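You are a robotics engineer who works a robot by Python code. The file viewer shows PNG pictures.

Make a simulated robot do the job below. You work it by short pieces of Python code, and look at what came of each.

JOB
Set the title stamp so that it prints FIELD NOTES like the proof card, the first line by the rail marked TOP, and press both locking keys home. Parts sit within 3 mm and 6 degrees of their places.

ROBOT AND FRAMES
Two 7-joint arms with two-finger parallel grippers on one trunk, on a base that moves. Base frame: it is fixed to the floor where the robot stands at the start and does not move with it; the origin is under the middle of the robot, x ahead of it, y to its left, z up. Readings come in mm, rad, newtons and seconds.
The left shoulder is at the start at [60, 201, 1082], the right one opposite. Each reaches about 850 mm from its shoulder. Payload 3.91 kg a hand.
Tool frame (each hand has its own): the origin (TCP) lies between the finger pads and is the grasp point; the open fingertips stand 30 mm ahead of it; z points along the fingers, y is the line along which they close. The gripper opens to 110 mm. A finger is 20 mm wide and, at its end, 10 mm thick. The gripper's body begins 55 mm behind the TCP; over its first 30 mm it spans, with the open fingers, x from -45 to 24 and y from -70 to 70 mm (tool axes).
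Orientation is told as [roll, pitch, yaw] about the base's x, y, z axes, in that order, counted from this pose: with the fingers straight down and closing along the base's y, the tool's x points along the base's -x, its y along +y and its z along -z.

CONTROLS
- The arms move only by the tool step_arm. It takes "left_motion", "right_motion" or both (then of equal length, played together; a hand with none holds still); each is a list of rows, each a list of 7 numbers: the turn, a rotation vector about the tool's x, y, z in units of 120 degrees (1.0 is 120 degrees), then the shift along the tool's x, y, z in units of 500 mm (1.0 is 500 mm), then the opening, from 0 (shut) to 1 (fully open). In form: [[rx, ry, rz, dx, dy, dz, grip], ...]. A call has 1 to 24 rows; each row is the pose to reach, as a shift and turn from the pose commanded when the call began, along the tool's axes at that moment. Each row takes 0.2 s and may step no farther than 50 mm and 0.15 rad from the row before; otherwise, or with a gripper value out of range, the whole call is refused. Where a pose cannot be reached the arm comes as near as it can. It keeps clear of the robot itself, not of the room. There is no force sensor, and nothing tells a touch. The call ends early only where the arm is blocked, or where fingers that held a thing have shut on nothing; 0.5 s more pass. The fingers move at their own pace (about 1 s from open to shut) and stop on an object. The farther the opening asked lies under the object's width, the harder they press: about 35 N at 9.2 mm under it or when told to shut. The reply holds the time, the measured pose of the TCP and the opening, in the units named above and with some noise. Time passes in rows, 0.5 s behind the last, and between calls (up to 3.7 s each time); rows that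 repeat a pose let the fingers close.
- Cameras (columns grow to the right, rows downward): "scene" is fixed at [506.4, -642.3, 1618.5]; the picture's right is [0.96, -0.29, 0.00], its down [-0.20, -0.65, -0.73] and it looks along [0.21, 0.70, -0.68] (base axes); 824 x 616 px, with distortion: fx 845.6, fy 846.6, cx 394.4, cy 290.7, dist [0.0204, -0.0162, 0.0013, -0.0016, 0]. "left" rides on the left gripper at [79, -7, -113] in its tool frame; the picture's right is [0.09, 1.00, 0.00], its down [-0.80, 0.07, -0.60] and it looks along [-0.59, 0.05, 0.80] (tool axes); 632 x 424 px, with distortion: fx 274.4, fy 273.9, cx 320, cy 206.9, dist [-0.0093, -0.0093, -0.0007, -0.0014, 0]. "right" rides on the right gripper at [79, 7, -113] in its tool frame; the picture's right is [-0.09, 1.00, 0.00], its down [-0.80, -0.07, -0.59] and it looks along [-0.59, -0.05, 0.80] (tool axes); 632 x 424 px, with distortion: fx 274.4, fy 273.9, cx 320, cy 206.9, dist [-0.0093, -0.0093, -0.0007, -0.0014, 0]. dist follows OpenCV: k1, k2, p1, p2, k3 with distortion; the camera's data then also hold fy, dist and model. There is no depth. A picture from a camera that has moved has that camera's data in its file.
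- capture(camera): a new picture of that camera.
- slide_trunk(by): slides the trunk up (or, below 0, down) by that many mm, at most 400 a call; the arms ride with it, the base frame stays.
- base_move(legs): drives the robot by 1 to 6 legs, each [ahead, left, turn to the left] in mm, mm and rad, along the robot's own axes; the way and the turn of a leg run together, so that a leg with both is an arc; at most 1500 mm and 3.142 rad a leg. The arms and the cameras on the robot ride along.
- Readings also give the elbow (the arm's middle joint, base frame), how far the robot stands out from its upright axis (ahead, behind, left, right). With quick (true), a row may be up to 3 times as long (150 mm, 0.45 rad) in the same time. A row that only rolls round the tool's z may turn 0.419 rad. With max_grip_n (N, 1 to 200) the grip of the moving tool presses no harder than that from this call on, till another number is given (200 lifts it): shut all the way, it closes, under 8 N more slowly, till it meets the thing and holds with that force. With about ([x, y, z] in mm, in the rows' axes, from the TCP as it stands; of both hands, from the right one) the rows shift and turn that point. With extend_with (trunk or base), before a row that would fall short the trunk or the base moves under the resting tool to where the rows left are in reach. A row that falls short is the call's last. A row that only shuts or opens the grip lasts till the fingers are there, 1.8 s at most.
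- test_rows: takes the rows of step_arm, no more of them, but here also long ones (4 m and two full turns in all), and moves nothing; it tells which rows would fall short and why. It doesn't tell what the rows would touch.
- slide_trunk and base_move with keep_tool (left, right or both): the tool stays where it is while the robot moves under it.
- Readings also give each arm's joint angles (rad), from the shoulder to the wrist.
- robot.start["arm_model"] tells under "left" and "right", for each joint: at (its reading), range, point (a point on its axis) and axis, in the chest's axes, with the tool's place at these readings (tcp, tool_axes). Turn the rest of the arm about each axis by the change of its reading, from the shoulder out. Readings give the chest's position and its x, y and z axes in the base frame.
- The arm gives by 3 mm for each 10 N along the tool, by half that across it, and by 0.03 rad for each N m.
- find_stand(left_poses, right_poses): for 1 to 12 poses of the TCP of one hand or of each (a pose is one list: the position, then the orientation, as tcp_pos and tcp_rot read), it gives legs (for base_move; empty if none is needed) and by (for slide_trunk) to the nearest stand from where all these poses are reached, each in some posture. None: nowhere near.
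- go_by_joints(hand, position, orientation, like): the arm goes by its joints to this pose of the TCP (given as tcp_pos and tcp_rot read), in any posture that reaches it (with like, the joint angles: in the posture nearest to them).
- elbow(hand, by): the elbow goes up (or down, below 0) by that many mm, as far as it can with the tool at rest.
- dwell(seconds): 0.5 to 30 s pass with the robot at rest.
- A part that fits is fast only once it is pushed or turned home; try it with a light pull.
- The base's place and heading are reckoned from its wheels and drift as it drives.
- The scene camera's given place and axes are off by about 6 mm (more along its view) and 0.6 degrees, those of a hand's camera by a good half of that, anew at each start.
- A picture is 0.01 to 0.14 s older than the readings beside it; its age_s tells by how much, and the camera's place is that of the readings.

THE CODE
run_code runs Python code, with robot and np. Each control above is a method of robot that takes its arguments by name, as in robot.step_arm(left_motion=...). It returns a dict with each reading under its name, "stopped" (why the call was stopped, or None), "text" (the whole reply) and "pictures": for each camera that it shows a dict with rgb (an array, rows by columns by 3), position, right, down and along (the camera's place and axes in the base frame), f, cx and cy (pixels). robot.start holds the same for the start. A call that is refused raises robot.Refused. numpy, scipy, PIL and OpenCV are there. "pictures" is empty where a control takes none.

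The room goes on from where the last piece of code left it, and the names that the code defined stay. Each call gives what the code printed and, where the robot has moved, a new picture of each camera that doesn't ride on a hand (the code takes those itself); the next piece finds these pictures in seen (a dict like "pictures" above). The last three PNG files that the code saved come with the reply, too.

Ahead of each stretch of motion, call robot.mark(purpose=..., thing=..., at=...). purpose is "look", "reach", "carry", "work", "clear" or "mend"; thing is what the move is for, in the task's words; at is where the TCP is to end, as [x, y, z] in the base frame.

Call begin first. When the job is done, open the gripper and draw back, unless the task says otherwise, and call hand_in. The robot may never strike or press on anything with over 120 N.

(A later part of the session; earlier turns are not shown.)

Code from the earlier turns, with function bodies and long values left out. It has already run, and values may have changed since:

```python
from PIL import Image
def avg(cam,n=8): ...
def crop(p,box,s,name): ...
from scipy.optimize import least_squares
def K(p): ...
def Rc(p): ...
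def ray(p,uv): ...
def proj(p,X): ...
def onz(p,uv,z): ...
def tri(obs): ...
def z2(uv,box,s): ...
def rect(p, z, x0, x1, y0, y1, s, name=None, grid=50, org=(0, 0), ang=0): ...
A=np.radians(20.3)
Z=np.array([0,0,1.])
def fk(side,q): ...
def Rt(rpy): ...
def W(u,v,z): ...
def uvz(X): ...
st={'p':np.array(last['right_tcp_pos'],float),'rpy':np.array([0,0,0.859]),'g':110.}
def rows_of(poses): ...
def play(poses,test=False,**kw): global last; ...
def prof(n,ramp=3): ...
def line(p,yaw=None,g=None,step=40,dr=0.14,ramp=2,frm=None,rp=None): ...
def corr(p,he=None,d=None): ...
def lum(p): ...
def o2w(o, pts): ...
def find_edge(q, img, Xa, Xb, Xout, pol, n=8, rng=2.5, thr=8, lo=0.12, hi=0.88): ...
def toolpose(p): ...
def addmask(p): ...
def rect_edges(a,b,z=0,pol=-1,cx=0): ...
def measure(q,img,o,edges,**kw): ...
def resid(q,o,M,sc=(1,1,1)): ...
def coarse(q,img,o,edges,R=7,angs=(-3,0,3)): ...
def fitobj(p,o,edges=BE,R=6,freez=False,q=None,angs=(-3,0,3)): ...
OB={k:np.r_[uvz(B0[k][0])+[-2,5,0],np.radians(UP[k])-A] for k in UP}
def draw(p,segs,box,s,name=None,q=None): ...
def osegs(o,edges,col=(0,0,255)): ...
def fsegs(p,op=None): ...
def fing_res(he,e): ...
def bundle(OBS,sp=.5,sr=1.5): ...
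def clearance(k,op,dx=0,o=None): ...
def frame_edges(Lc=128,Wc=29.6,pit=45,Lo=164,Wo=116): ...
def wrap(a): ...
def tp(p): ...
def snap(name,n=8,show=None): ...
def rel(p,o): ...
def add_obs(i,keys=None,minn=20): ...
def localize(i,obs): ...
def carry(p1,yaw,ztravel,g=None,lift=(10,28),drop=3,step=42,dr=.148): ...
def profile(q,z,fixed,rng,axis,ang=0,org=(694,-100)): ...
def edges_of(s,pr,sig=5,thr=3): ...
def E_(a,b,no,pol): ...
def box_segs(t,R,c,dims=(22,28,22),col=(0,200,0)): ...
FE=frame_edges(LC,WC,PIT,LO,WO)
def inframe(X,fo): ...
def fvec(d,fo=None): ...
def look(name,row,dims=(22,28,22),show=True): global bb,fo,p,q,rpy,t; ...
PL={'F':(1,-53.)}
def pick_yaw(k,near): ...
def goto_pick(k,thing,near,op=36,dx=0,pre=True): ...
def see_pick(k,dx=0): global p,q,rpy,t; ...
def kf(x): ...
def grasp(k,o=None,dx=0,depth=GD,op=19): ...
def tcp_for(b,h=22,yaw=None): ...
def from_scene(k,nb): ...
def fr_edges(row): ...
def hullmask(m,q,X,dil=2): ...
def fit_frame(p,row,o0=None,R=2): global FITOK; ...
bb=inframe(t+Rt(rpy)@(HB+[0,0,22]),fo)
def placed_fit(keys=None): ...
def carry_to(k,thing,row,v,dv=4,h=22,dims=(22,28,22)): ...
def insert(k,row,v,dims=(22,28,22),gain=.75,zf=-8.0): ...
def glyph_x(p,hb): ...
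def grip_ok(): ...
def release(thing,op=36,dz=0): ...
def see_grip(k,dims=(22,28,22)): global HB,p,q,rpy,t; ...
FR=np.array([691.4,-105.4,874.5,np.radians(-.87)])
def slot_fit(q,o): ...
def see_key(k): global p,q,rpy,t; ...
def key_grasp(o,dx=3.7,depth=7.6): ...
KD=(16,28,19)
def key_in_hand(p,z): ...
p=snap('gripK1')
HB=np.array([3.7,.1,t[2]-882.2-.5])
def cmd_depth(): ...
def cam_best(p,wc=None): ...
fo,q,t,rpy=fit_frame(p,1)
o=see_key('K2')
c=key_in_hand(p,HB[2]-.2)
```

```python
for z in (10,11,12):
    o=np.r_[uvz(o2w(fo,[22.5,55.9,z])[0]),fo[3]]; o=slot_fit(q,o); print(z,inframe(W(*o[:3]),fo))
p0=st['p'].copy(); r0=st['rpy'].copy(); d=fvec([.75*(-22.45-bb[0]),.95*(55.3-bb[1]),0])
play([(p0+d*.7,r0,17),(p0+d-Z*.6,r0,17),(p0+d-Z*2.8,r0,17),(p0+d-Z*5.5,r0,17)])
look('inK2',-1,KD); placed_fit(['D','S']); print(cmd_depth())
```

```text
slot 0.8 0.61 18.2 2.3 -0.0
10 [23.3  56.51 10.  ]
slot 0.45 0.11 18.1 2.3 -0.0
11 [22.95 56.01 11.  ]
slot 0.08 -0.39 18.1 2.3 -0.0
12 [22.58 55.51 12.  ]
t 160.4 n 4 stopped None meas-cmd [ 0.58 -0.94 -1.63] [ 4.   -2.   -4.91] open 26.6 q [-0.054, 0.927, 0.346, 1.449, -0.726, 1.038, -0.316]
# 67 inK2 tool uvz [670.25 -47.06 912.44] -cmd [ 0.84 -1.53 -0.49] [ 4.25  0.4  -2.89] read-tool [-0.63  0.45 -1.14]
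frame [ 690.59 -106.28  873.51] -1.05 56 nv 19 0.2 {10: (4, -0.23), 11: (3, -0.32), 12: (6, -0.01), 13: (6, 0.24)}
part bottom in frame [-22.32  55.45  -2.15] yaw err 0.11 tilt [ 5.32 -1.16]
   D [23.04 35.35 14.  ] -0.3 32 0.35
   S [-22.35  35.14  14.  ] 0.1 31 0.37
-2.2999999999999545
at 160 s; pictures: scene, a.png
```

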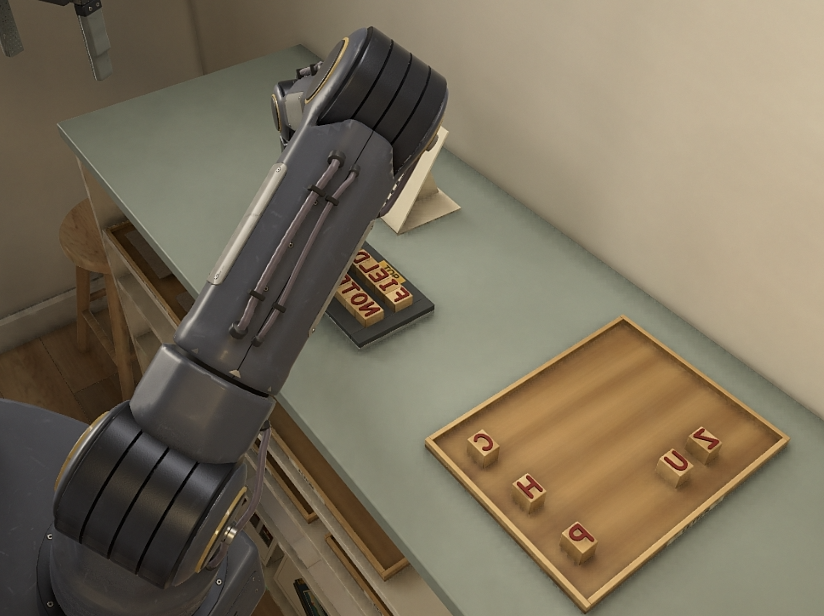

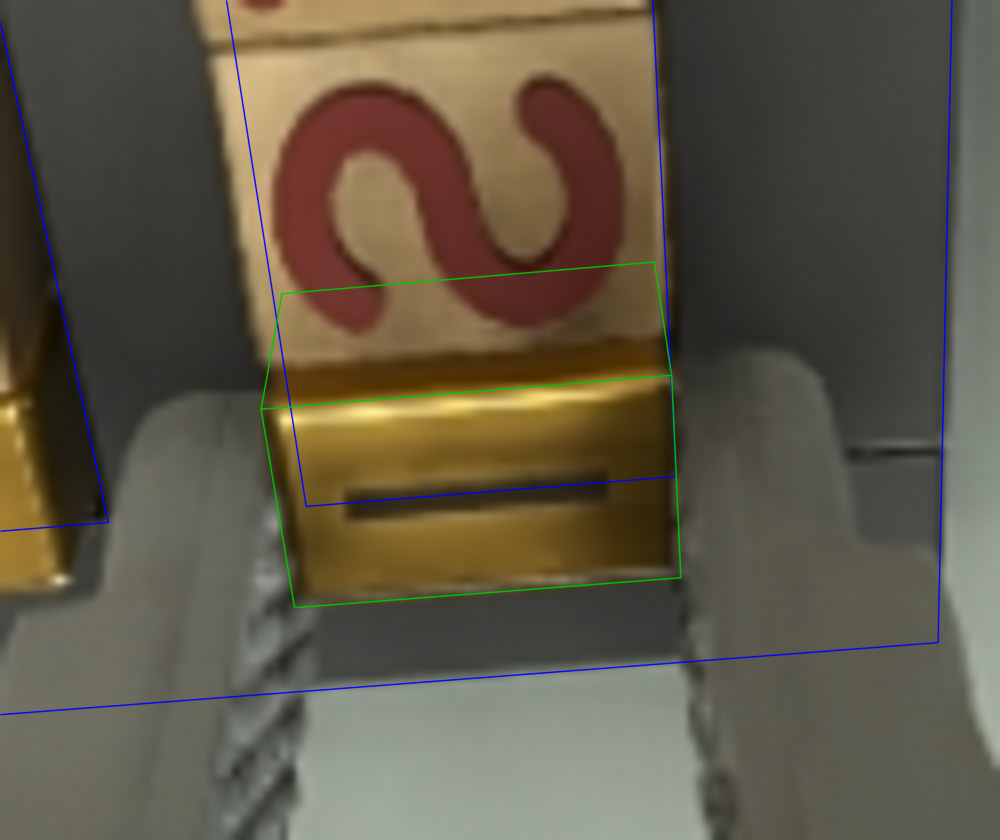

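```python
robot.mark(purpose='work',thing='second locking key',at=tcp_for([-22.5,55.9,-8],19).round(0).tolist())
play(line(st['p']-Z*13,step=2.7,ramp=1))
look('pressK2',-1,KD); print('commanded bottom',cmd_depth())
```

```text
t 161.6 n 5 stopped None meas-cmd [0.68 0.56 6.67] [ 2.   -4.   -4.91] open 26.6 q [-0.052, 0.939, 0.339, 1.45, -0.731, 1.025, -0.311]
# 68 pressK2 tool uvz [670.8  -46.56 906.71] -cmd [ 1.4  -1.02  6.77] [-0.05 -1.35 -3.57] read-tool [-0.57  1.32 -0.11]
frame [ 691.51 -105.62  873.99] -1.04 56 nv 19 0.19 {10: (4, -0.25), 11: (3, -0.41), 12: (6, -0.02), 13: (6, 0.24)}
part bottom in frame [-22.39  55.55  -8.1 ] yaw err 0.09 tilt [ 2.52 -3.07]
commanded bottom -15.299999999999955
at 162 s; pictures: scene, a.png
```

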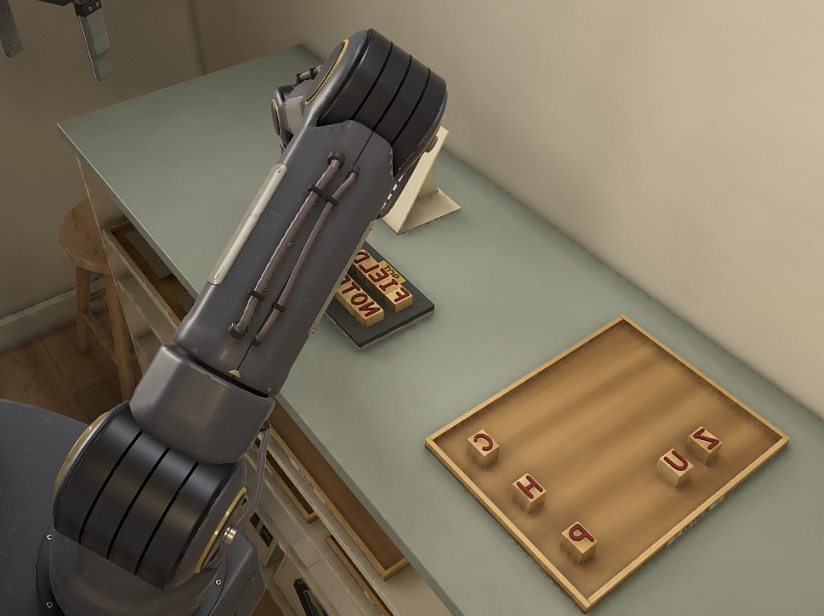

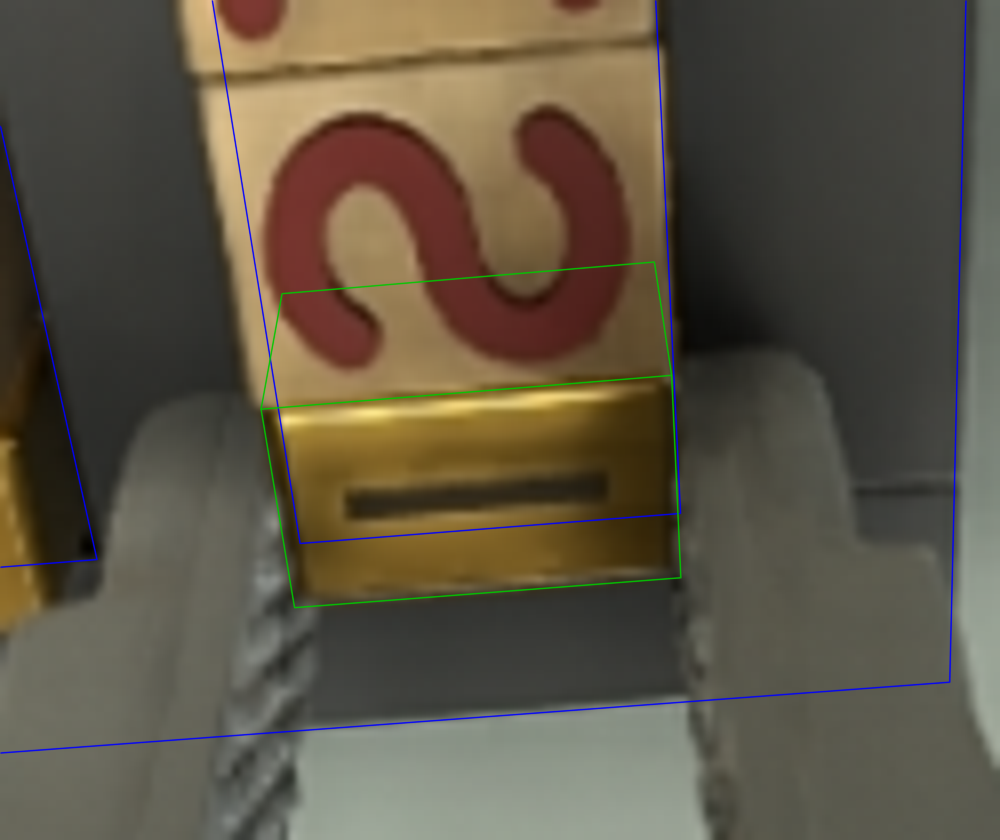

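```python
play(line(st['p']+Z*(-4.7-cmd_depth()),step=4,ramp=1))
look('pullK2',-1,KD); print('commanded bottom',cmd_depth())
```

```text
t 162.4 n 3 stopped None meas-cmd [ 0.78  0.46 -3.83] [ 2.   -4.   -4.91] open 26.6 q [-0.054, 0.932, 0.339, 1.457, -0.73, 1.021, -0.311]
# 69 pullK2 tool uvz [670.78 -46.7  906.78] -cmd [ 1.38 -1.16 -3.76] [ 0.75 -2.33 -2.98] read-tool [-0.49  1.33 -0.08]
frame [ 691.55 -105.72  874.05] -1.04 56 nv 19 0.18 {10: (4, -0.24), 11: (3, -0.39), 12: (6, -0.02), 13: (6, 0.25)}
part bottom in frame [-22.4   55.53  -8.07] yaw err 0.1 tilt [ 2.8  -3.42]
commanded bottom -4.7000000000000455
at 162 s; pictures: scene, a.png
```

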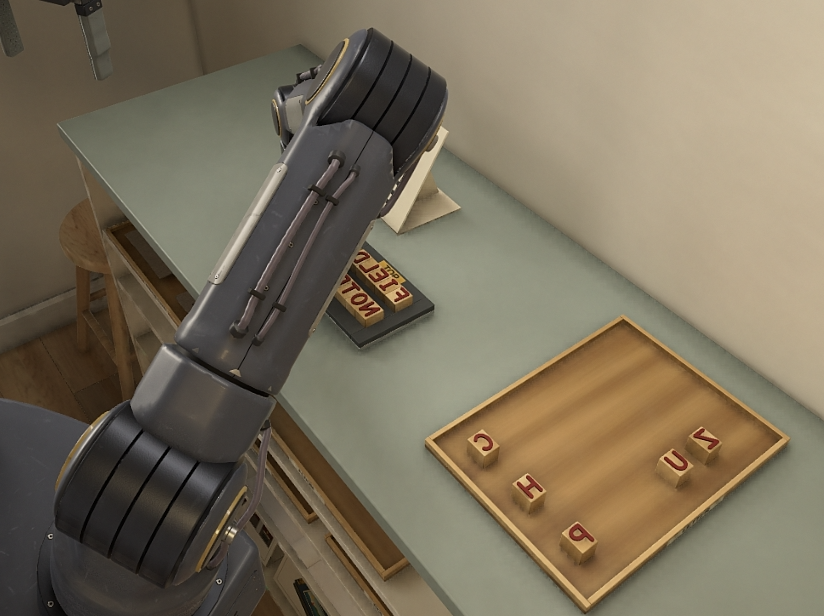

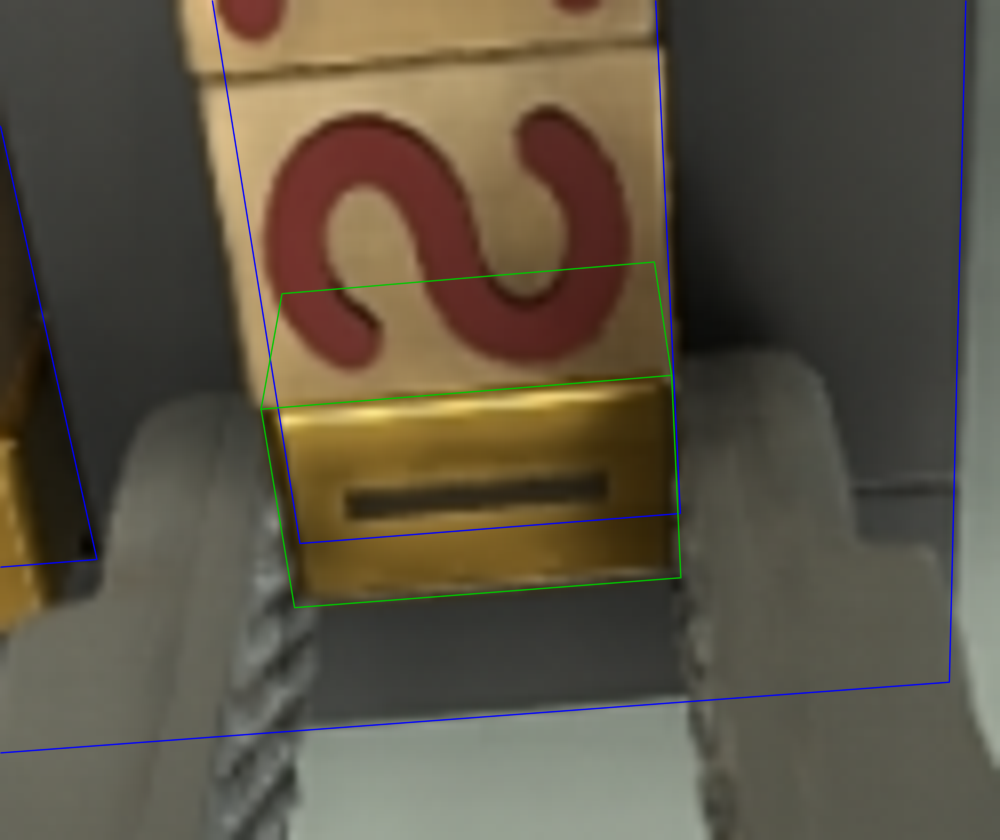

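```python
PL['K2']=(-1,55.7); HELD=None
end=W(660,-140,1040)
ps=release('second locking key',33,-2.8)
robot.mark(purpose='clear',thing='title stamp',at=end.round(0).tolist())
p0,r0,_=ps[-1]; ps+=[(p0+Z*8,r0,33),(p0+Z*24,r0,33)]; ps+=line(end,None,110,step=30,frm=ps[-1])
play(ps); p=snap('final')
fo,q,t,rpy=fit_frame(p,-1); placed_fit()
for k,row in(('K1',1),('K2',-1)):
    o=np.r_[uvz(o2w(fo,[22.5*row,55.8,11.3])[0]),fo[3]]; o=slot_fit(q,o); print(k,inframe(W(*o[:3]),fo))
c=W(*fo[:3]); im=rect(q,fo[2]+14,-70,70,-95,95,4.5,None,0,org=c[:2],ang=fo[3]+A)
Image.fromarray(np.hstack([im,im[:,::-1]])).save('a.png')
crop(avg('left'),(50,20,250,190),5,'b.png')
```

```text
t 165.2 n 10 stopped None meas-cmd [ 0.92 -0.77 -0.9 ] [ 0.   -6.   -1.91] open 110.0 q [0.087, 0.522, 0.447, 1.625, -0.585, 1.218, -0.478]
# 70 final tool uvz [ 661.17 -141.93 1040.53] -cmd [ 1.17 -1.93  0.53] [ 2.46 -4.53 -1.6 ] read-tool [-0.58  0.89 -1.43]
frame [ 691.87 -104.54  874.95] -0.94 111 nv 47 0.16 {8: (8, 0.02), 9: (8, 0.21), 10: (8, 0.04), 11: (8, 0.13), 12: (7, 0.1), 13: (8, 0.09)}
   F [ 22.59 -53.92  14.  ] -0.5 32 0.31
   I [ 22.41 -30.73  14.  ] 0.3 25 0.32
   E1 [22.57 -8.67 14.  ] -0.6 20 0.22
   L [22.63 13.39 14.  ] -0.3 22 0.2
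   D [22.9  36.13 14.  ] 0.3 31 0.27
   N [-22.25 -53.97  14.  ] 0.2 32 0.32
   O [-22.67 -31.13  14.  ] 1.0 28 0.49
   T [-22.62  -8.66  14.  ] -0.4 26 0.59
   E2 [-22.05  12.91  14.  ] -0.7 25 0.4
   S [-22.4   35.82  14.  ] -0.7 32 0.28
slot 0.67 0.15 17.9 2.8 0.2
K1 [23.17 55.95 11.3 ]
slot 0.44 -0.69 18.1 2.8 0.1
K2 [-22.06  55.11  11.3 ]
at 165 s; pictures: scene, a.png, b.png
```

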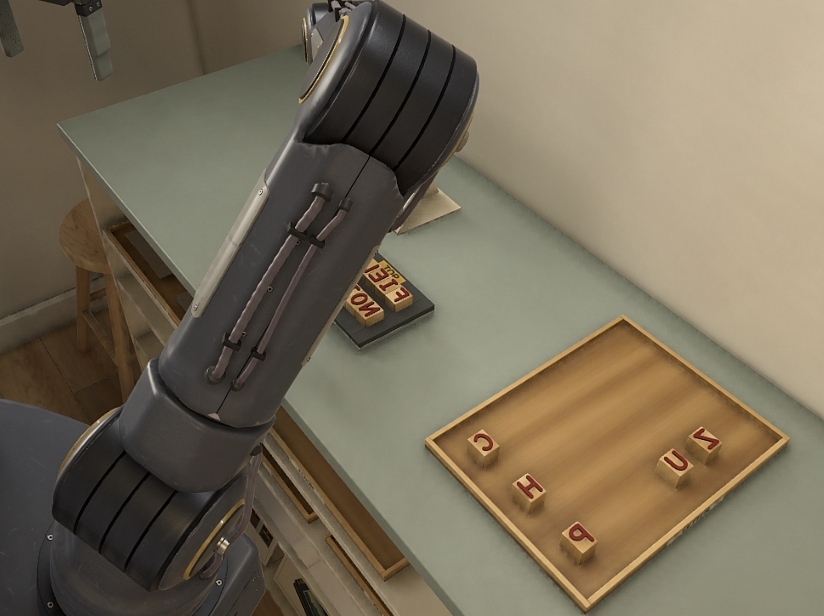

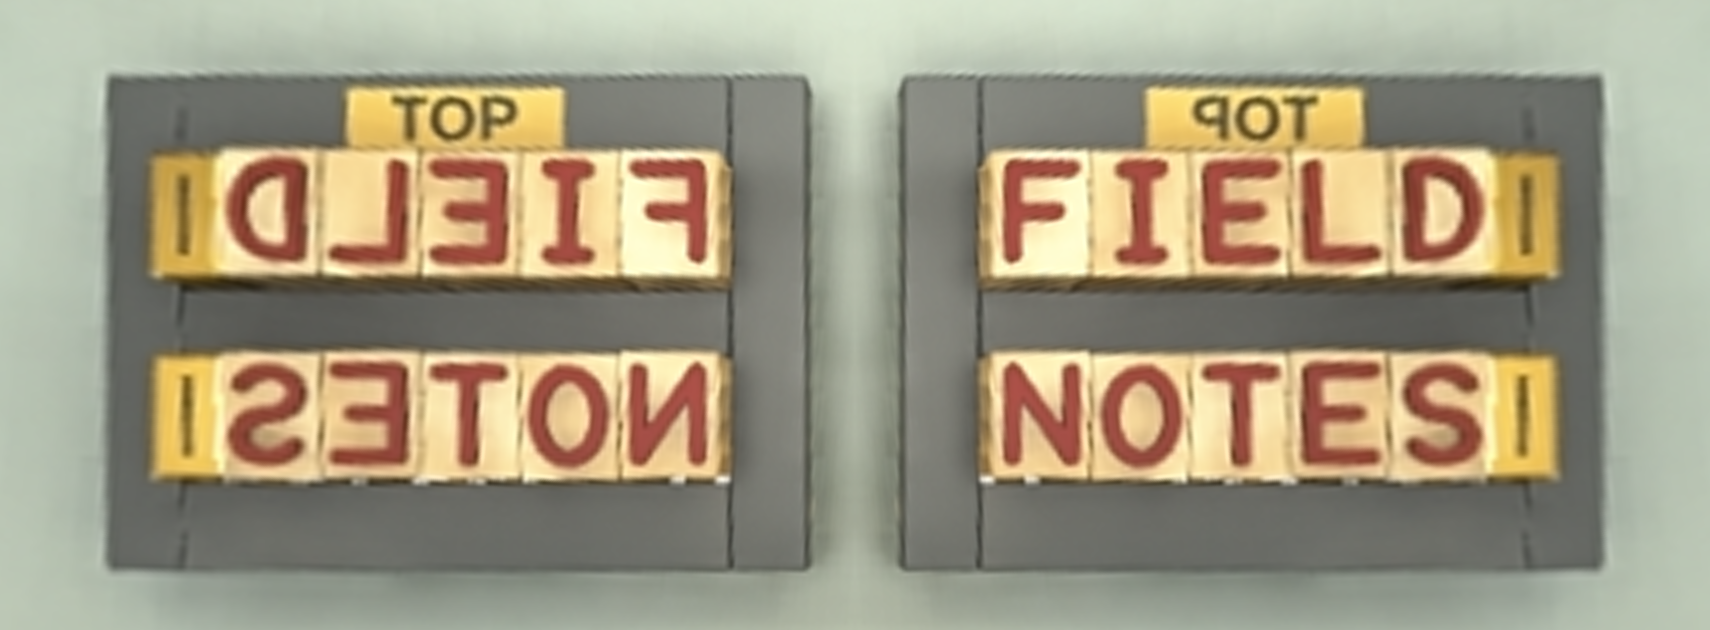

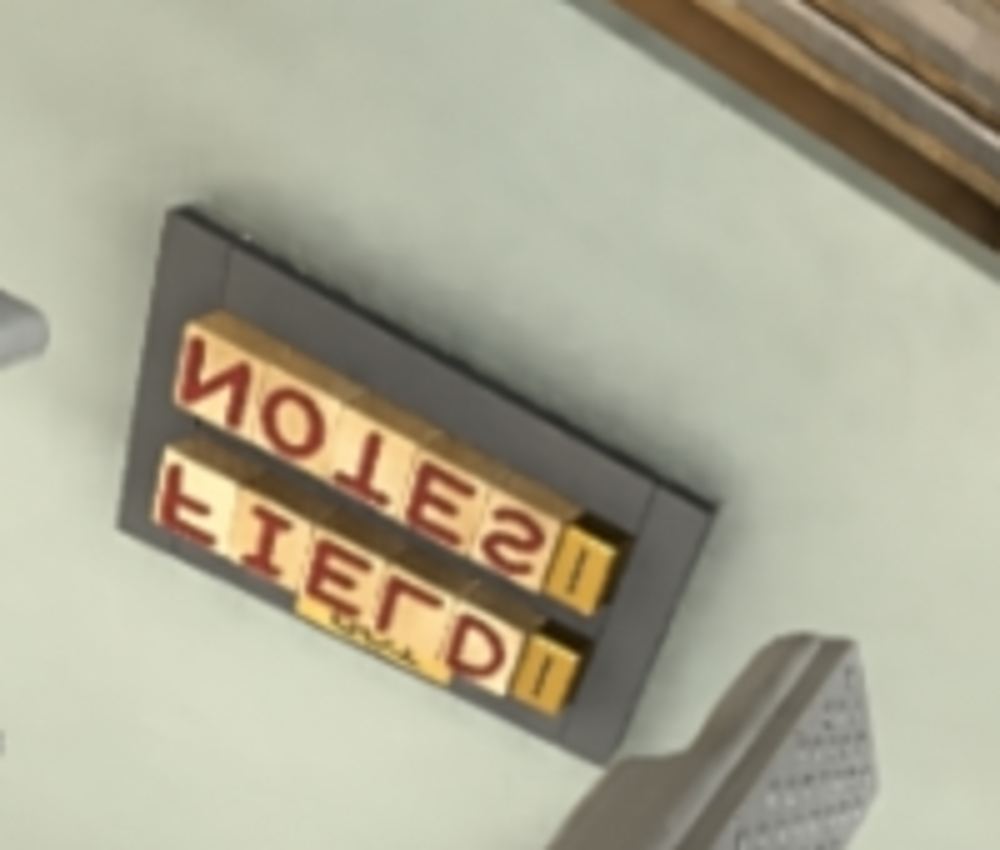

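```python
pl=avg('left',16)
def redc(cam,X,ang,a=13,b=10.5,dark=False):
    s=8; im=rect(cam,X[2],-a,a,-b,b,s,None,0,org=X[:2],ang=ang).astype(float)
    if dark: f=im[...,0]; w=np.clip(np.percentile(f,60)-f-.3*(np.percentile(f,60)-f.min()),0,None)
    else: w=np.clip((.78-im[...,1]/(im[...,0]+1))/.3,0,1)
    rr,cc=np.indices(w.shape); x=a-((rr+.5)*w).sum()/w.sum()/s; y=b-((cc+.5)*w).sum()/w.sum()/s
    return proj(cam,X+np.array([np.cos(ang)*x-np.sin(ang)*y,np.sin(ang)*x+np.cos(ang)*y,0]))[0]
ang=fo[3]+A; Xs=[]
for k,(row,v) in PL.items():
    if k[0]!='K':
        X=o2w(fo,[22.5*row,v,15.2])[0]; Xs.append((X,onz(q,redc(q,X,ang),X[2])[0]))
d=np.zeros(6)
for it in range(5):
    ql=corr(pl,np.zeros(6),d); uv=np.array([redc(ql,X,ang) for X,_ in Xs]); Y=np.array([y for _,y in Xs])
    r=least_squares(lambda d:np.r_[(proj(corr(pl,np.zeros(6),d),Y)-uv).ravel()/.2,d[:3]/4,d[3:]/6],d); d=r.x
ql=corr(pl,np.zeros(6),d); print(d,np.abs(r.fun[:20]).mean()*.2)
for k,row in(('K1',1),('K2',-1)):
    X=o2w(fo,[22.5*row,55.7,11.3])[0]
    Xk,res=tri([(q,redc(q,X,ang,11,4.5,True)),(ql,redc(ql,X,ang,11,4.5,True))]); print(k,inframe(Xk,fo),res)
```

```text
[-0.81  2.63  2.74  5.06  4.52 -4.2 ] 0.10502141101213668
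K1 [22.86 55.23 11.91] [array([ 0.3, -0.2]), array([0. , 0.2])]
K2 [-21.94  54.22  12.4 ] [array([ 0.2, -0.2]), array([0. , 0.2])]
at 165 s; pictures: none, as the robot has not moved
```

Request:
hand_in()

```text
Handed in.
```

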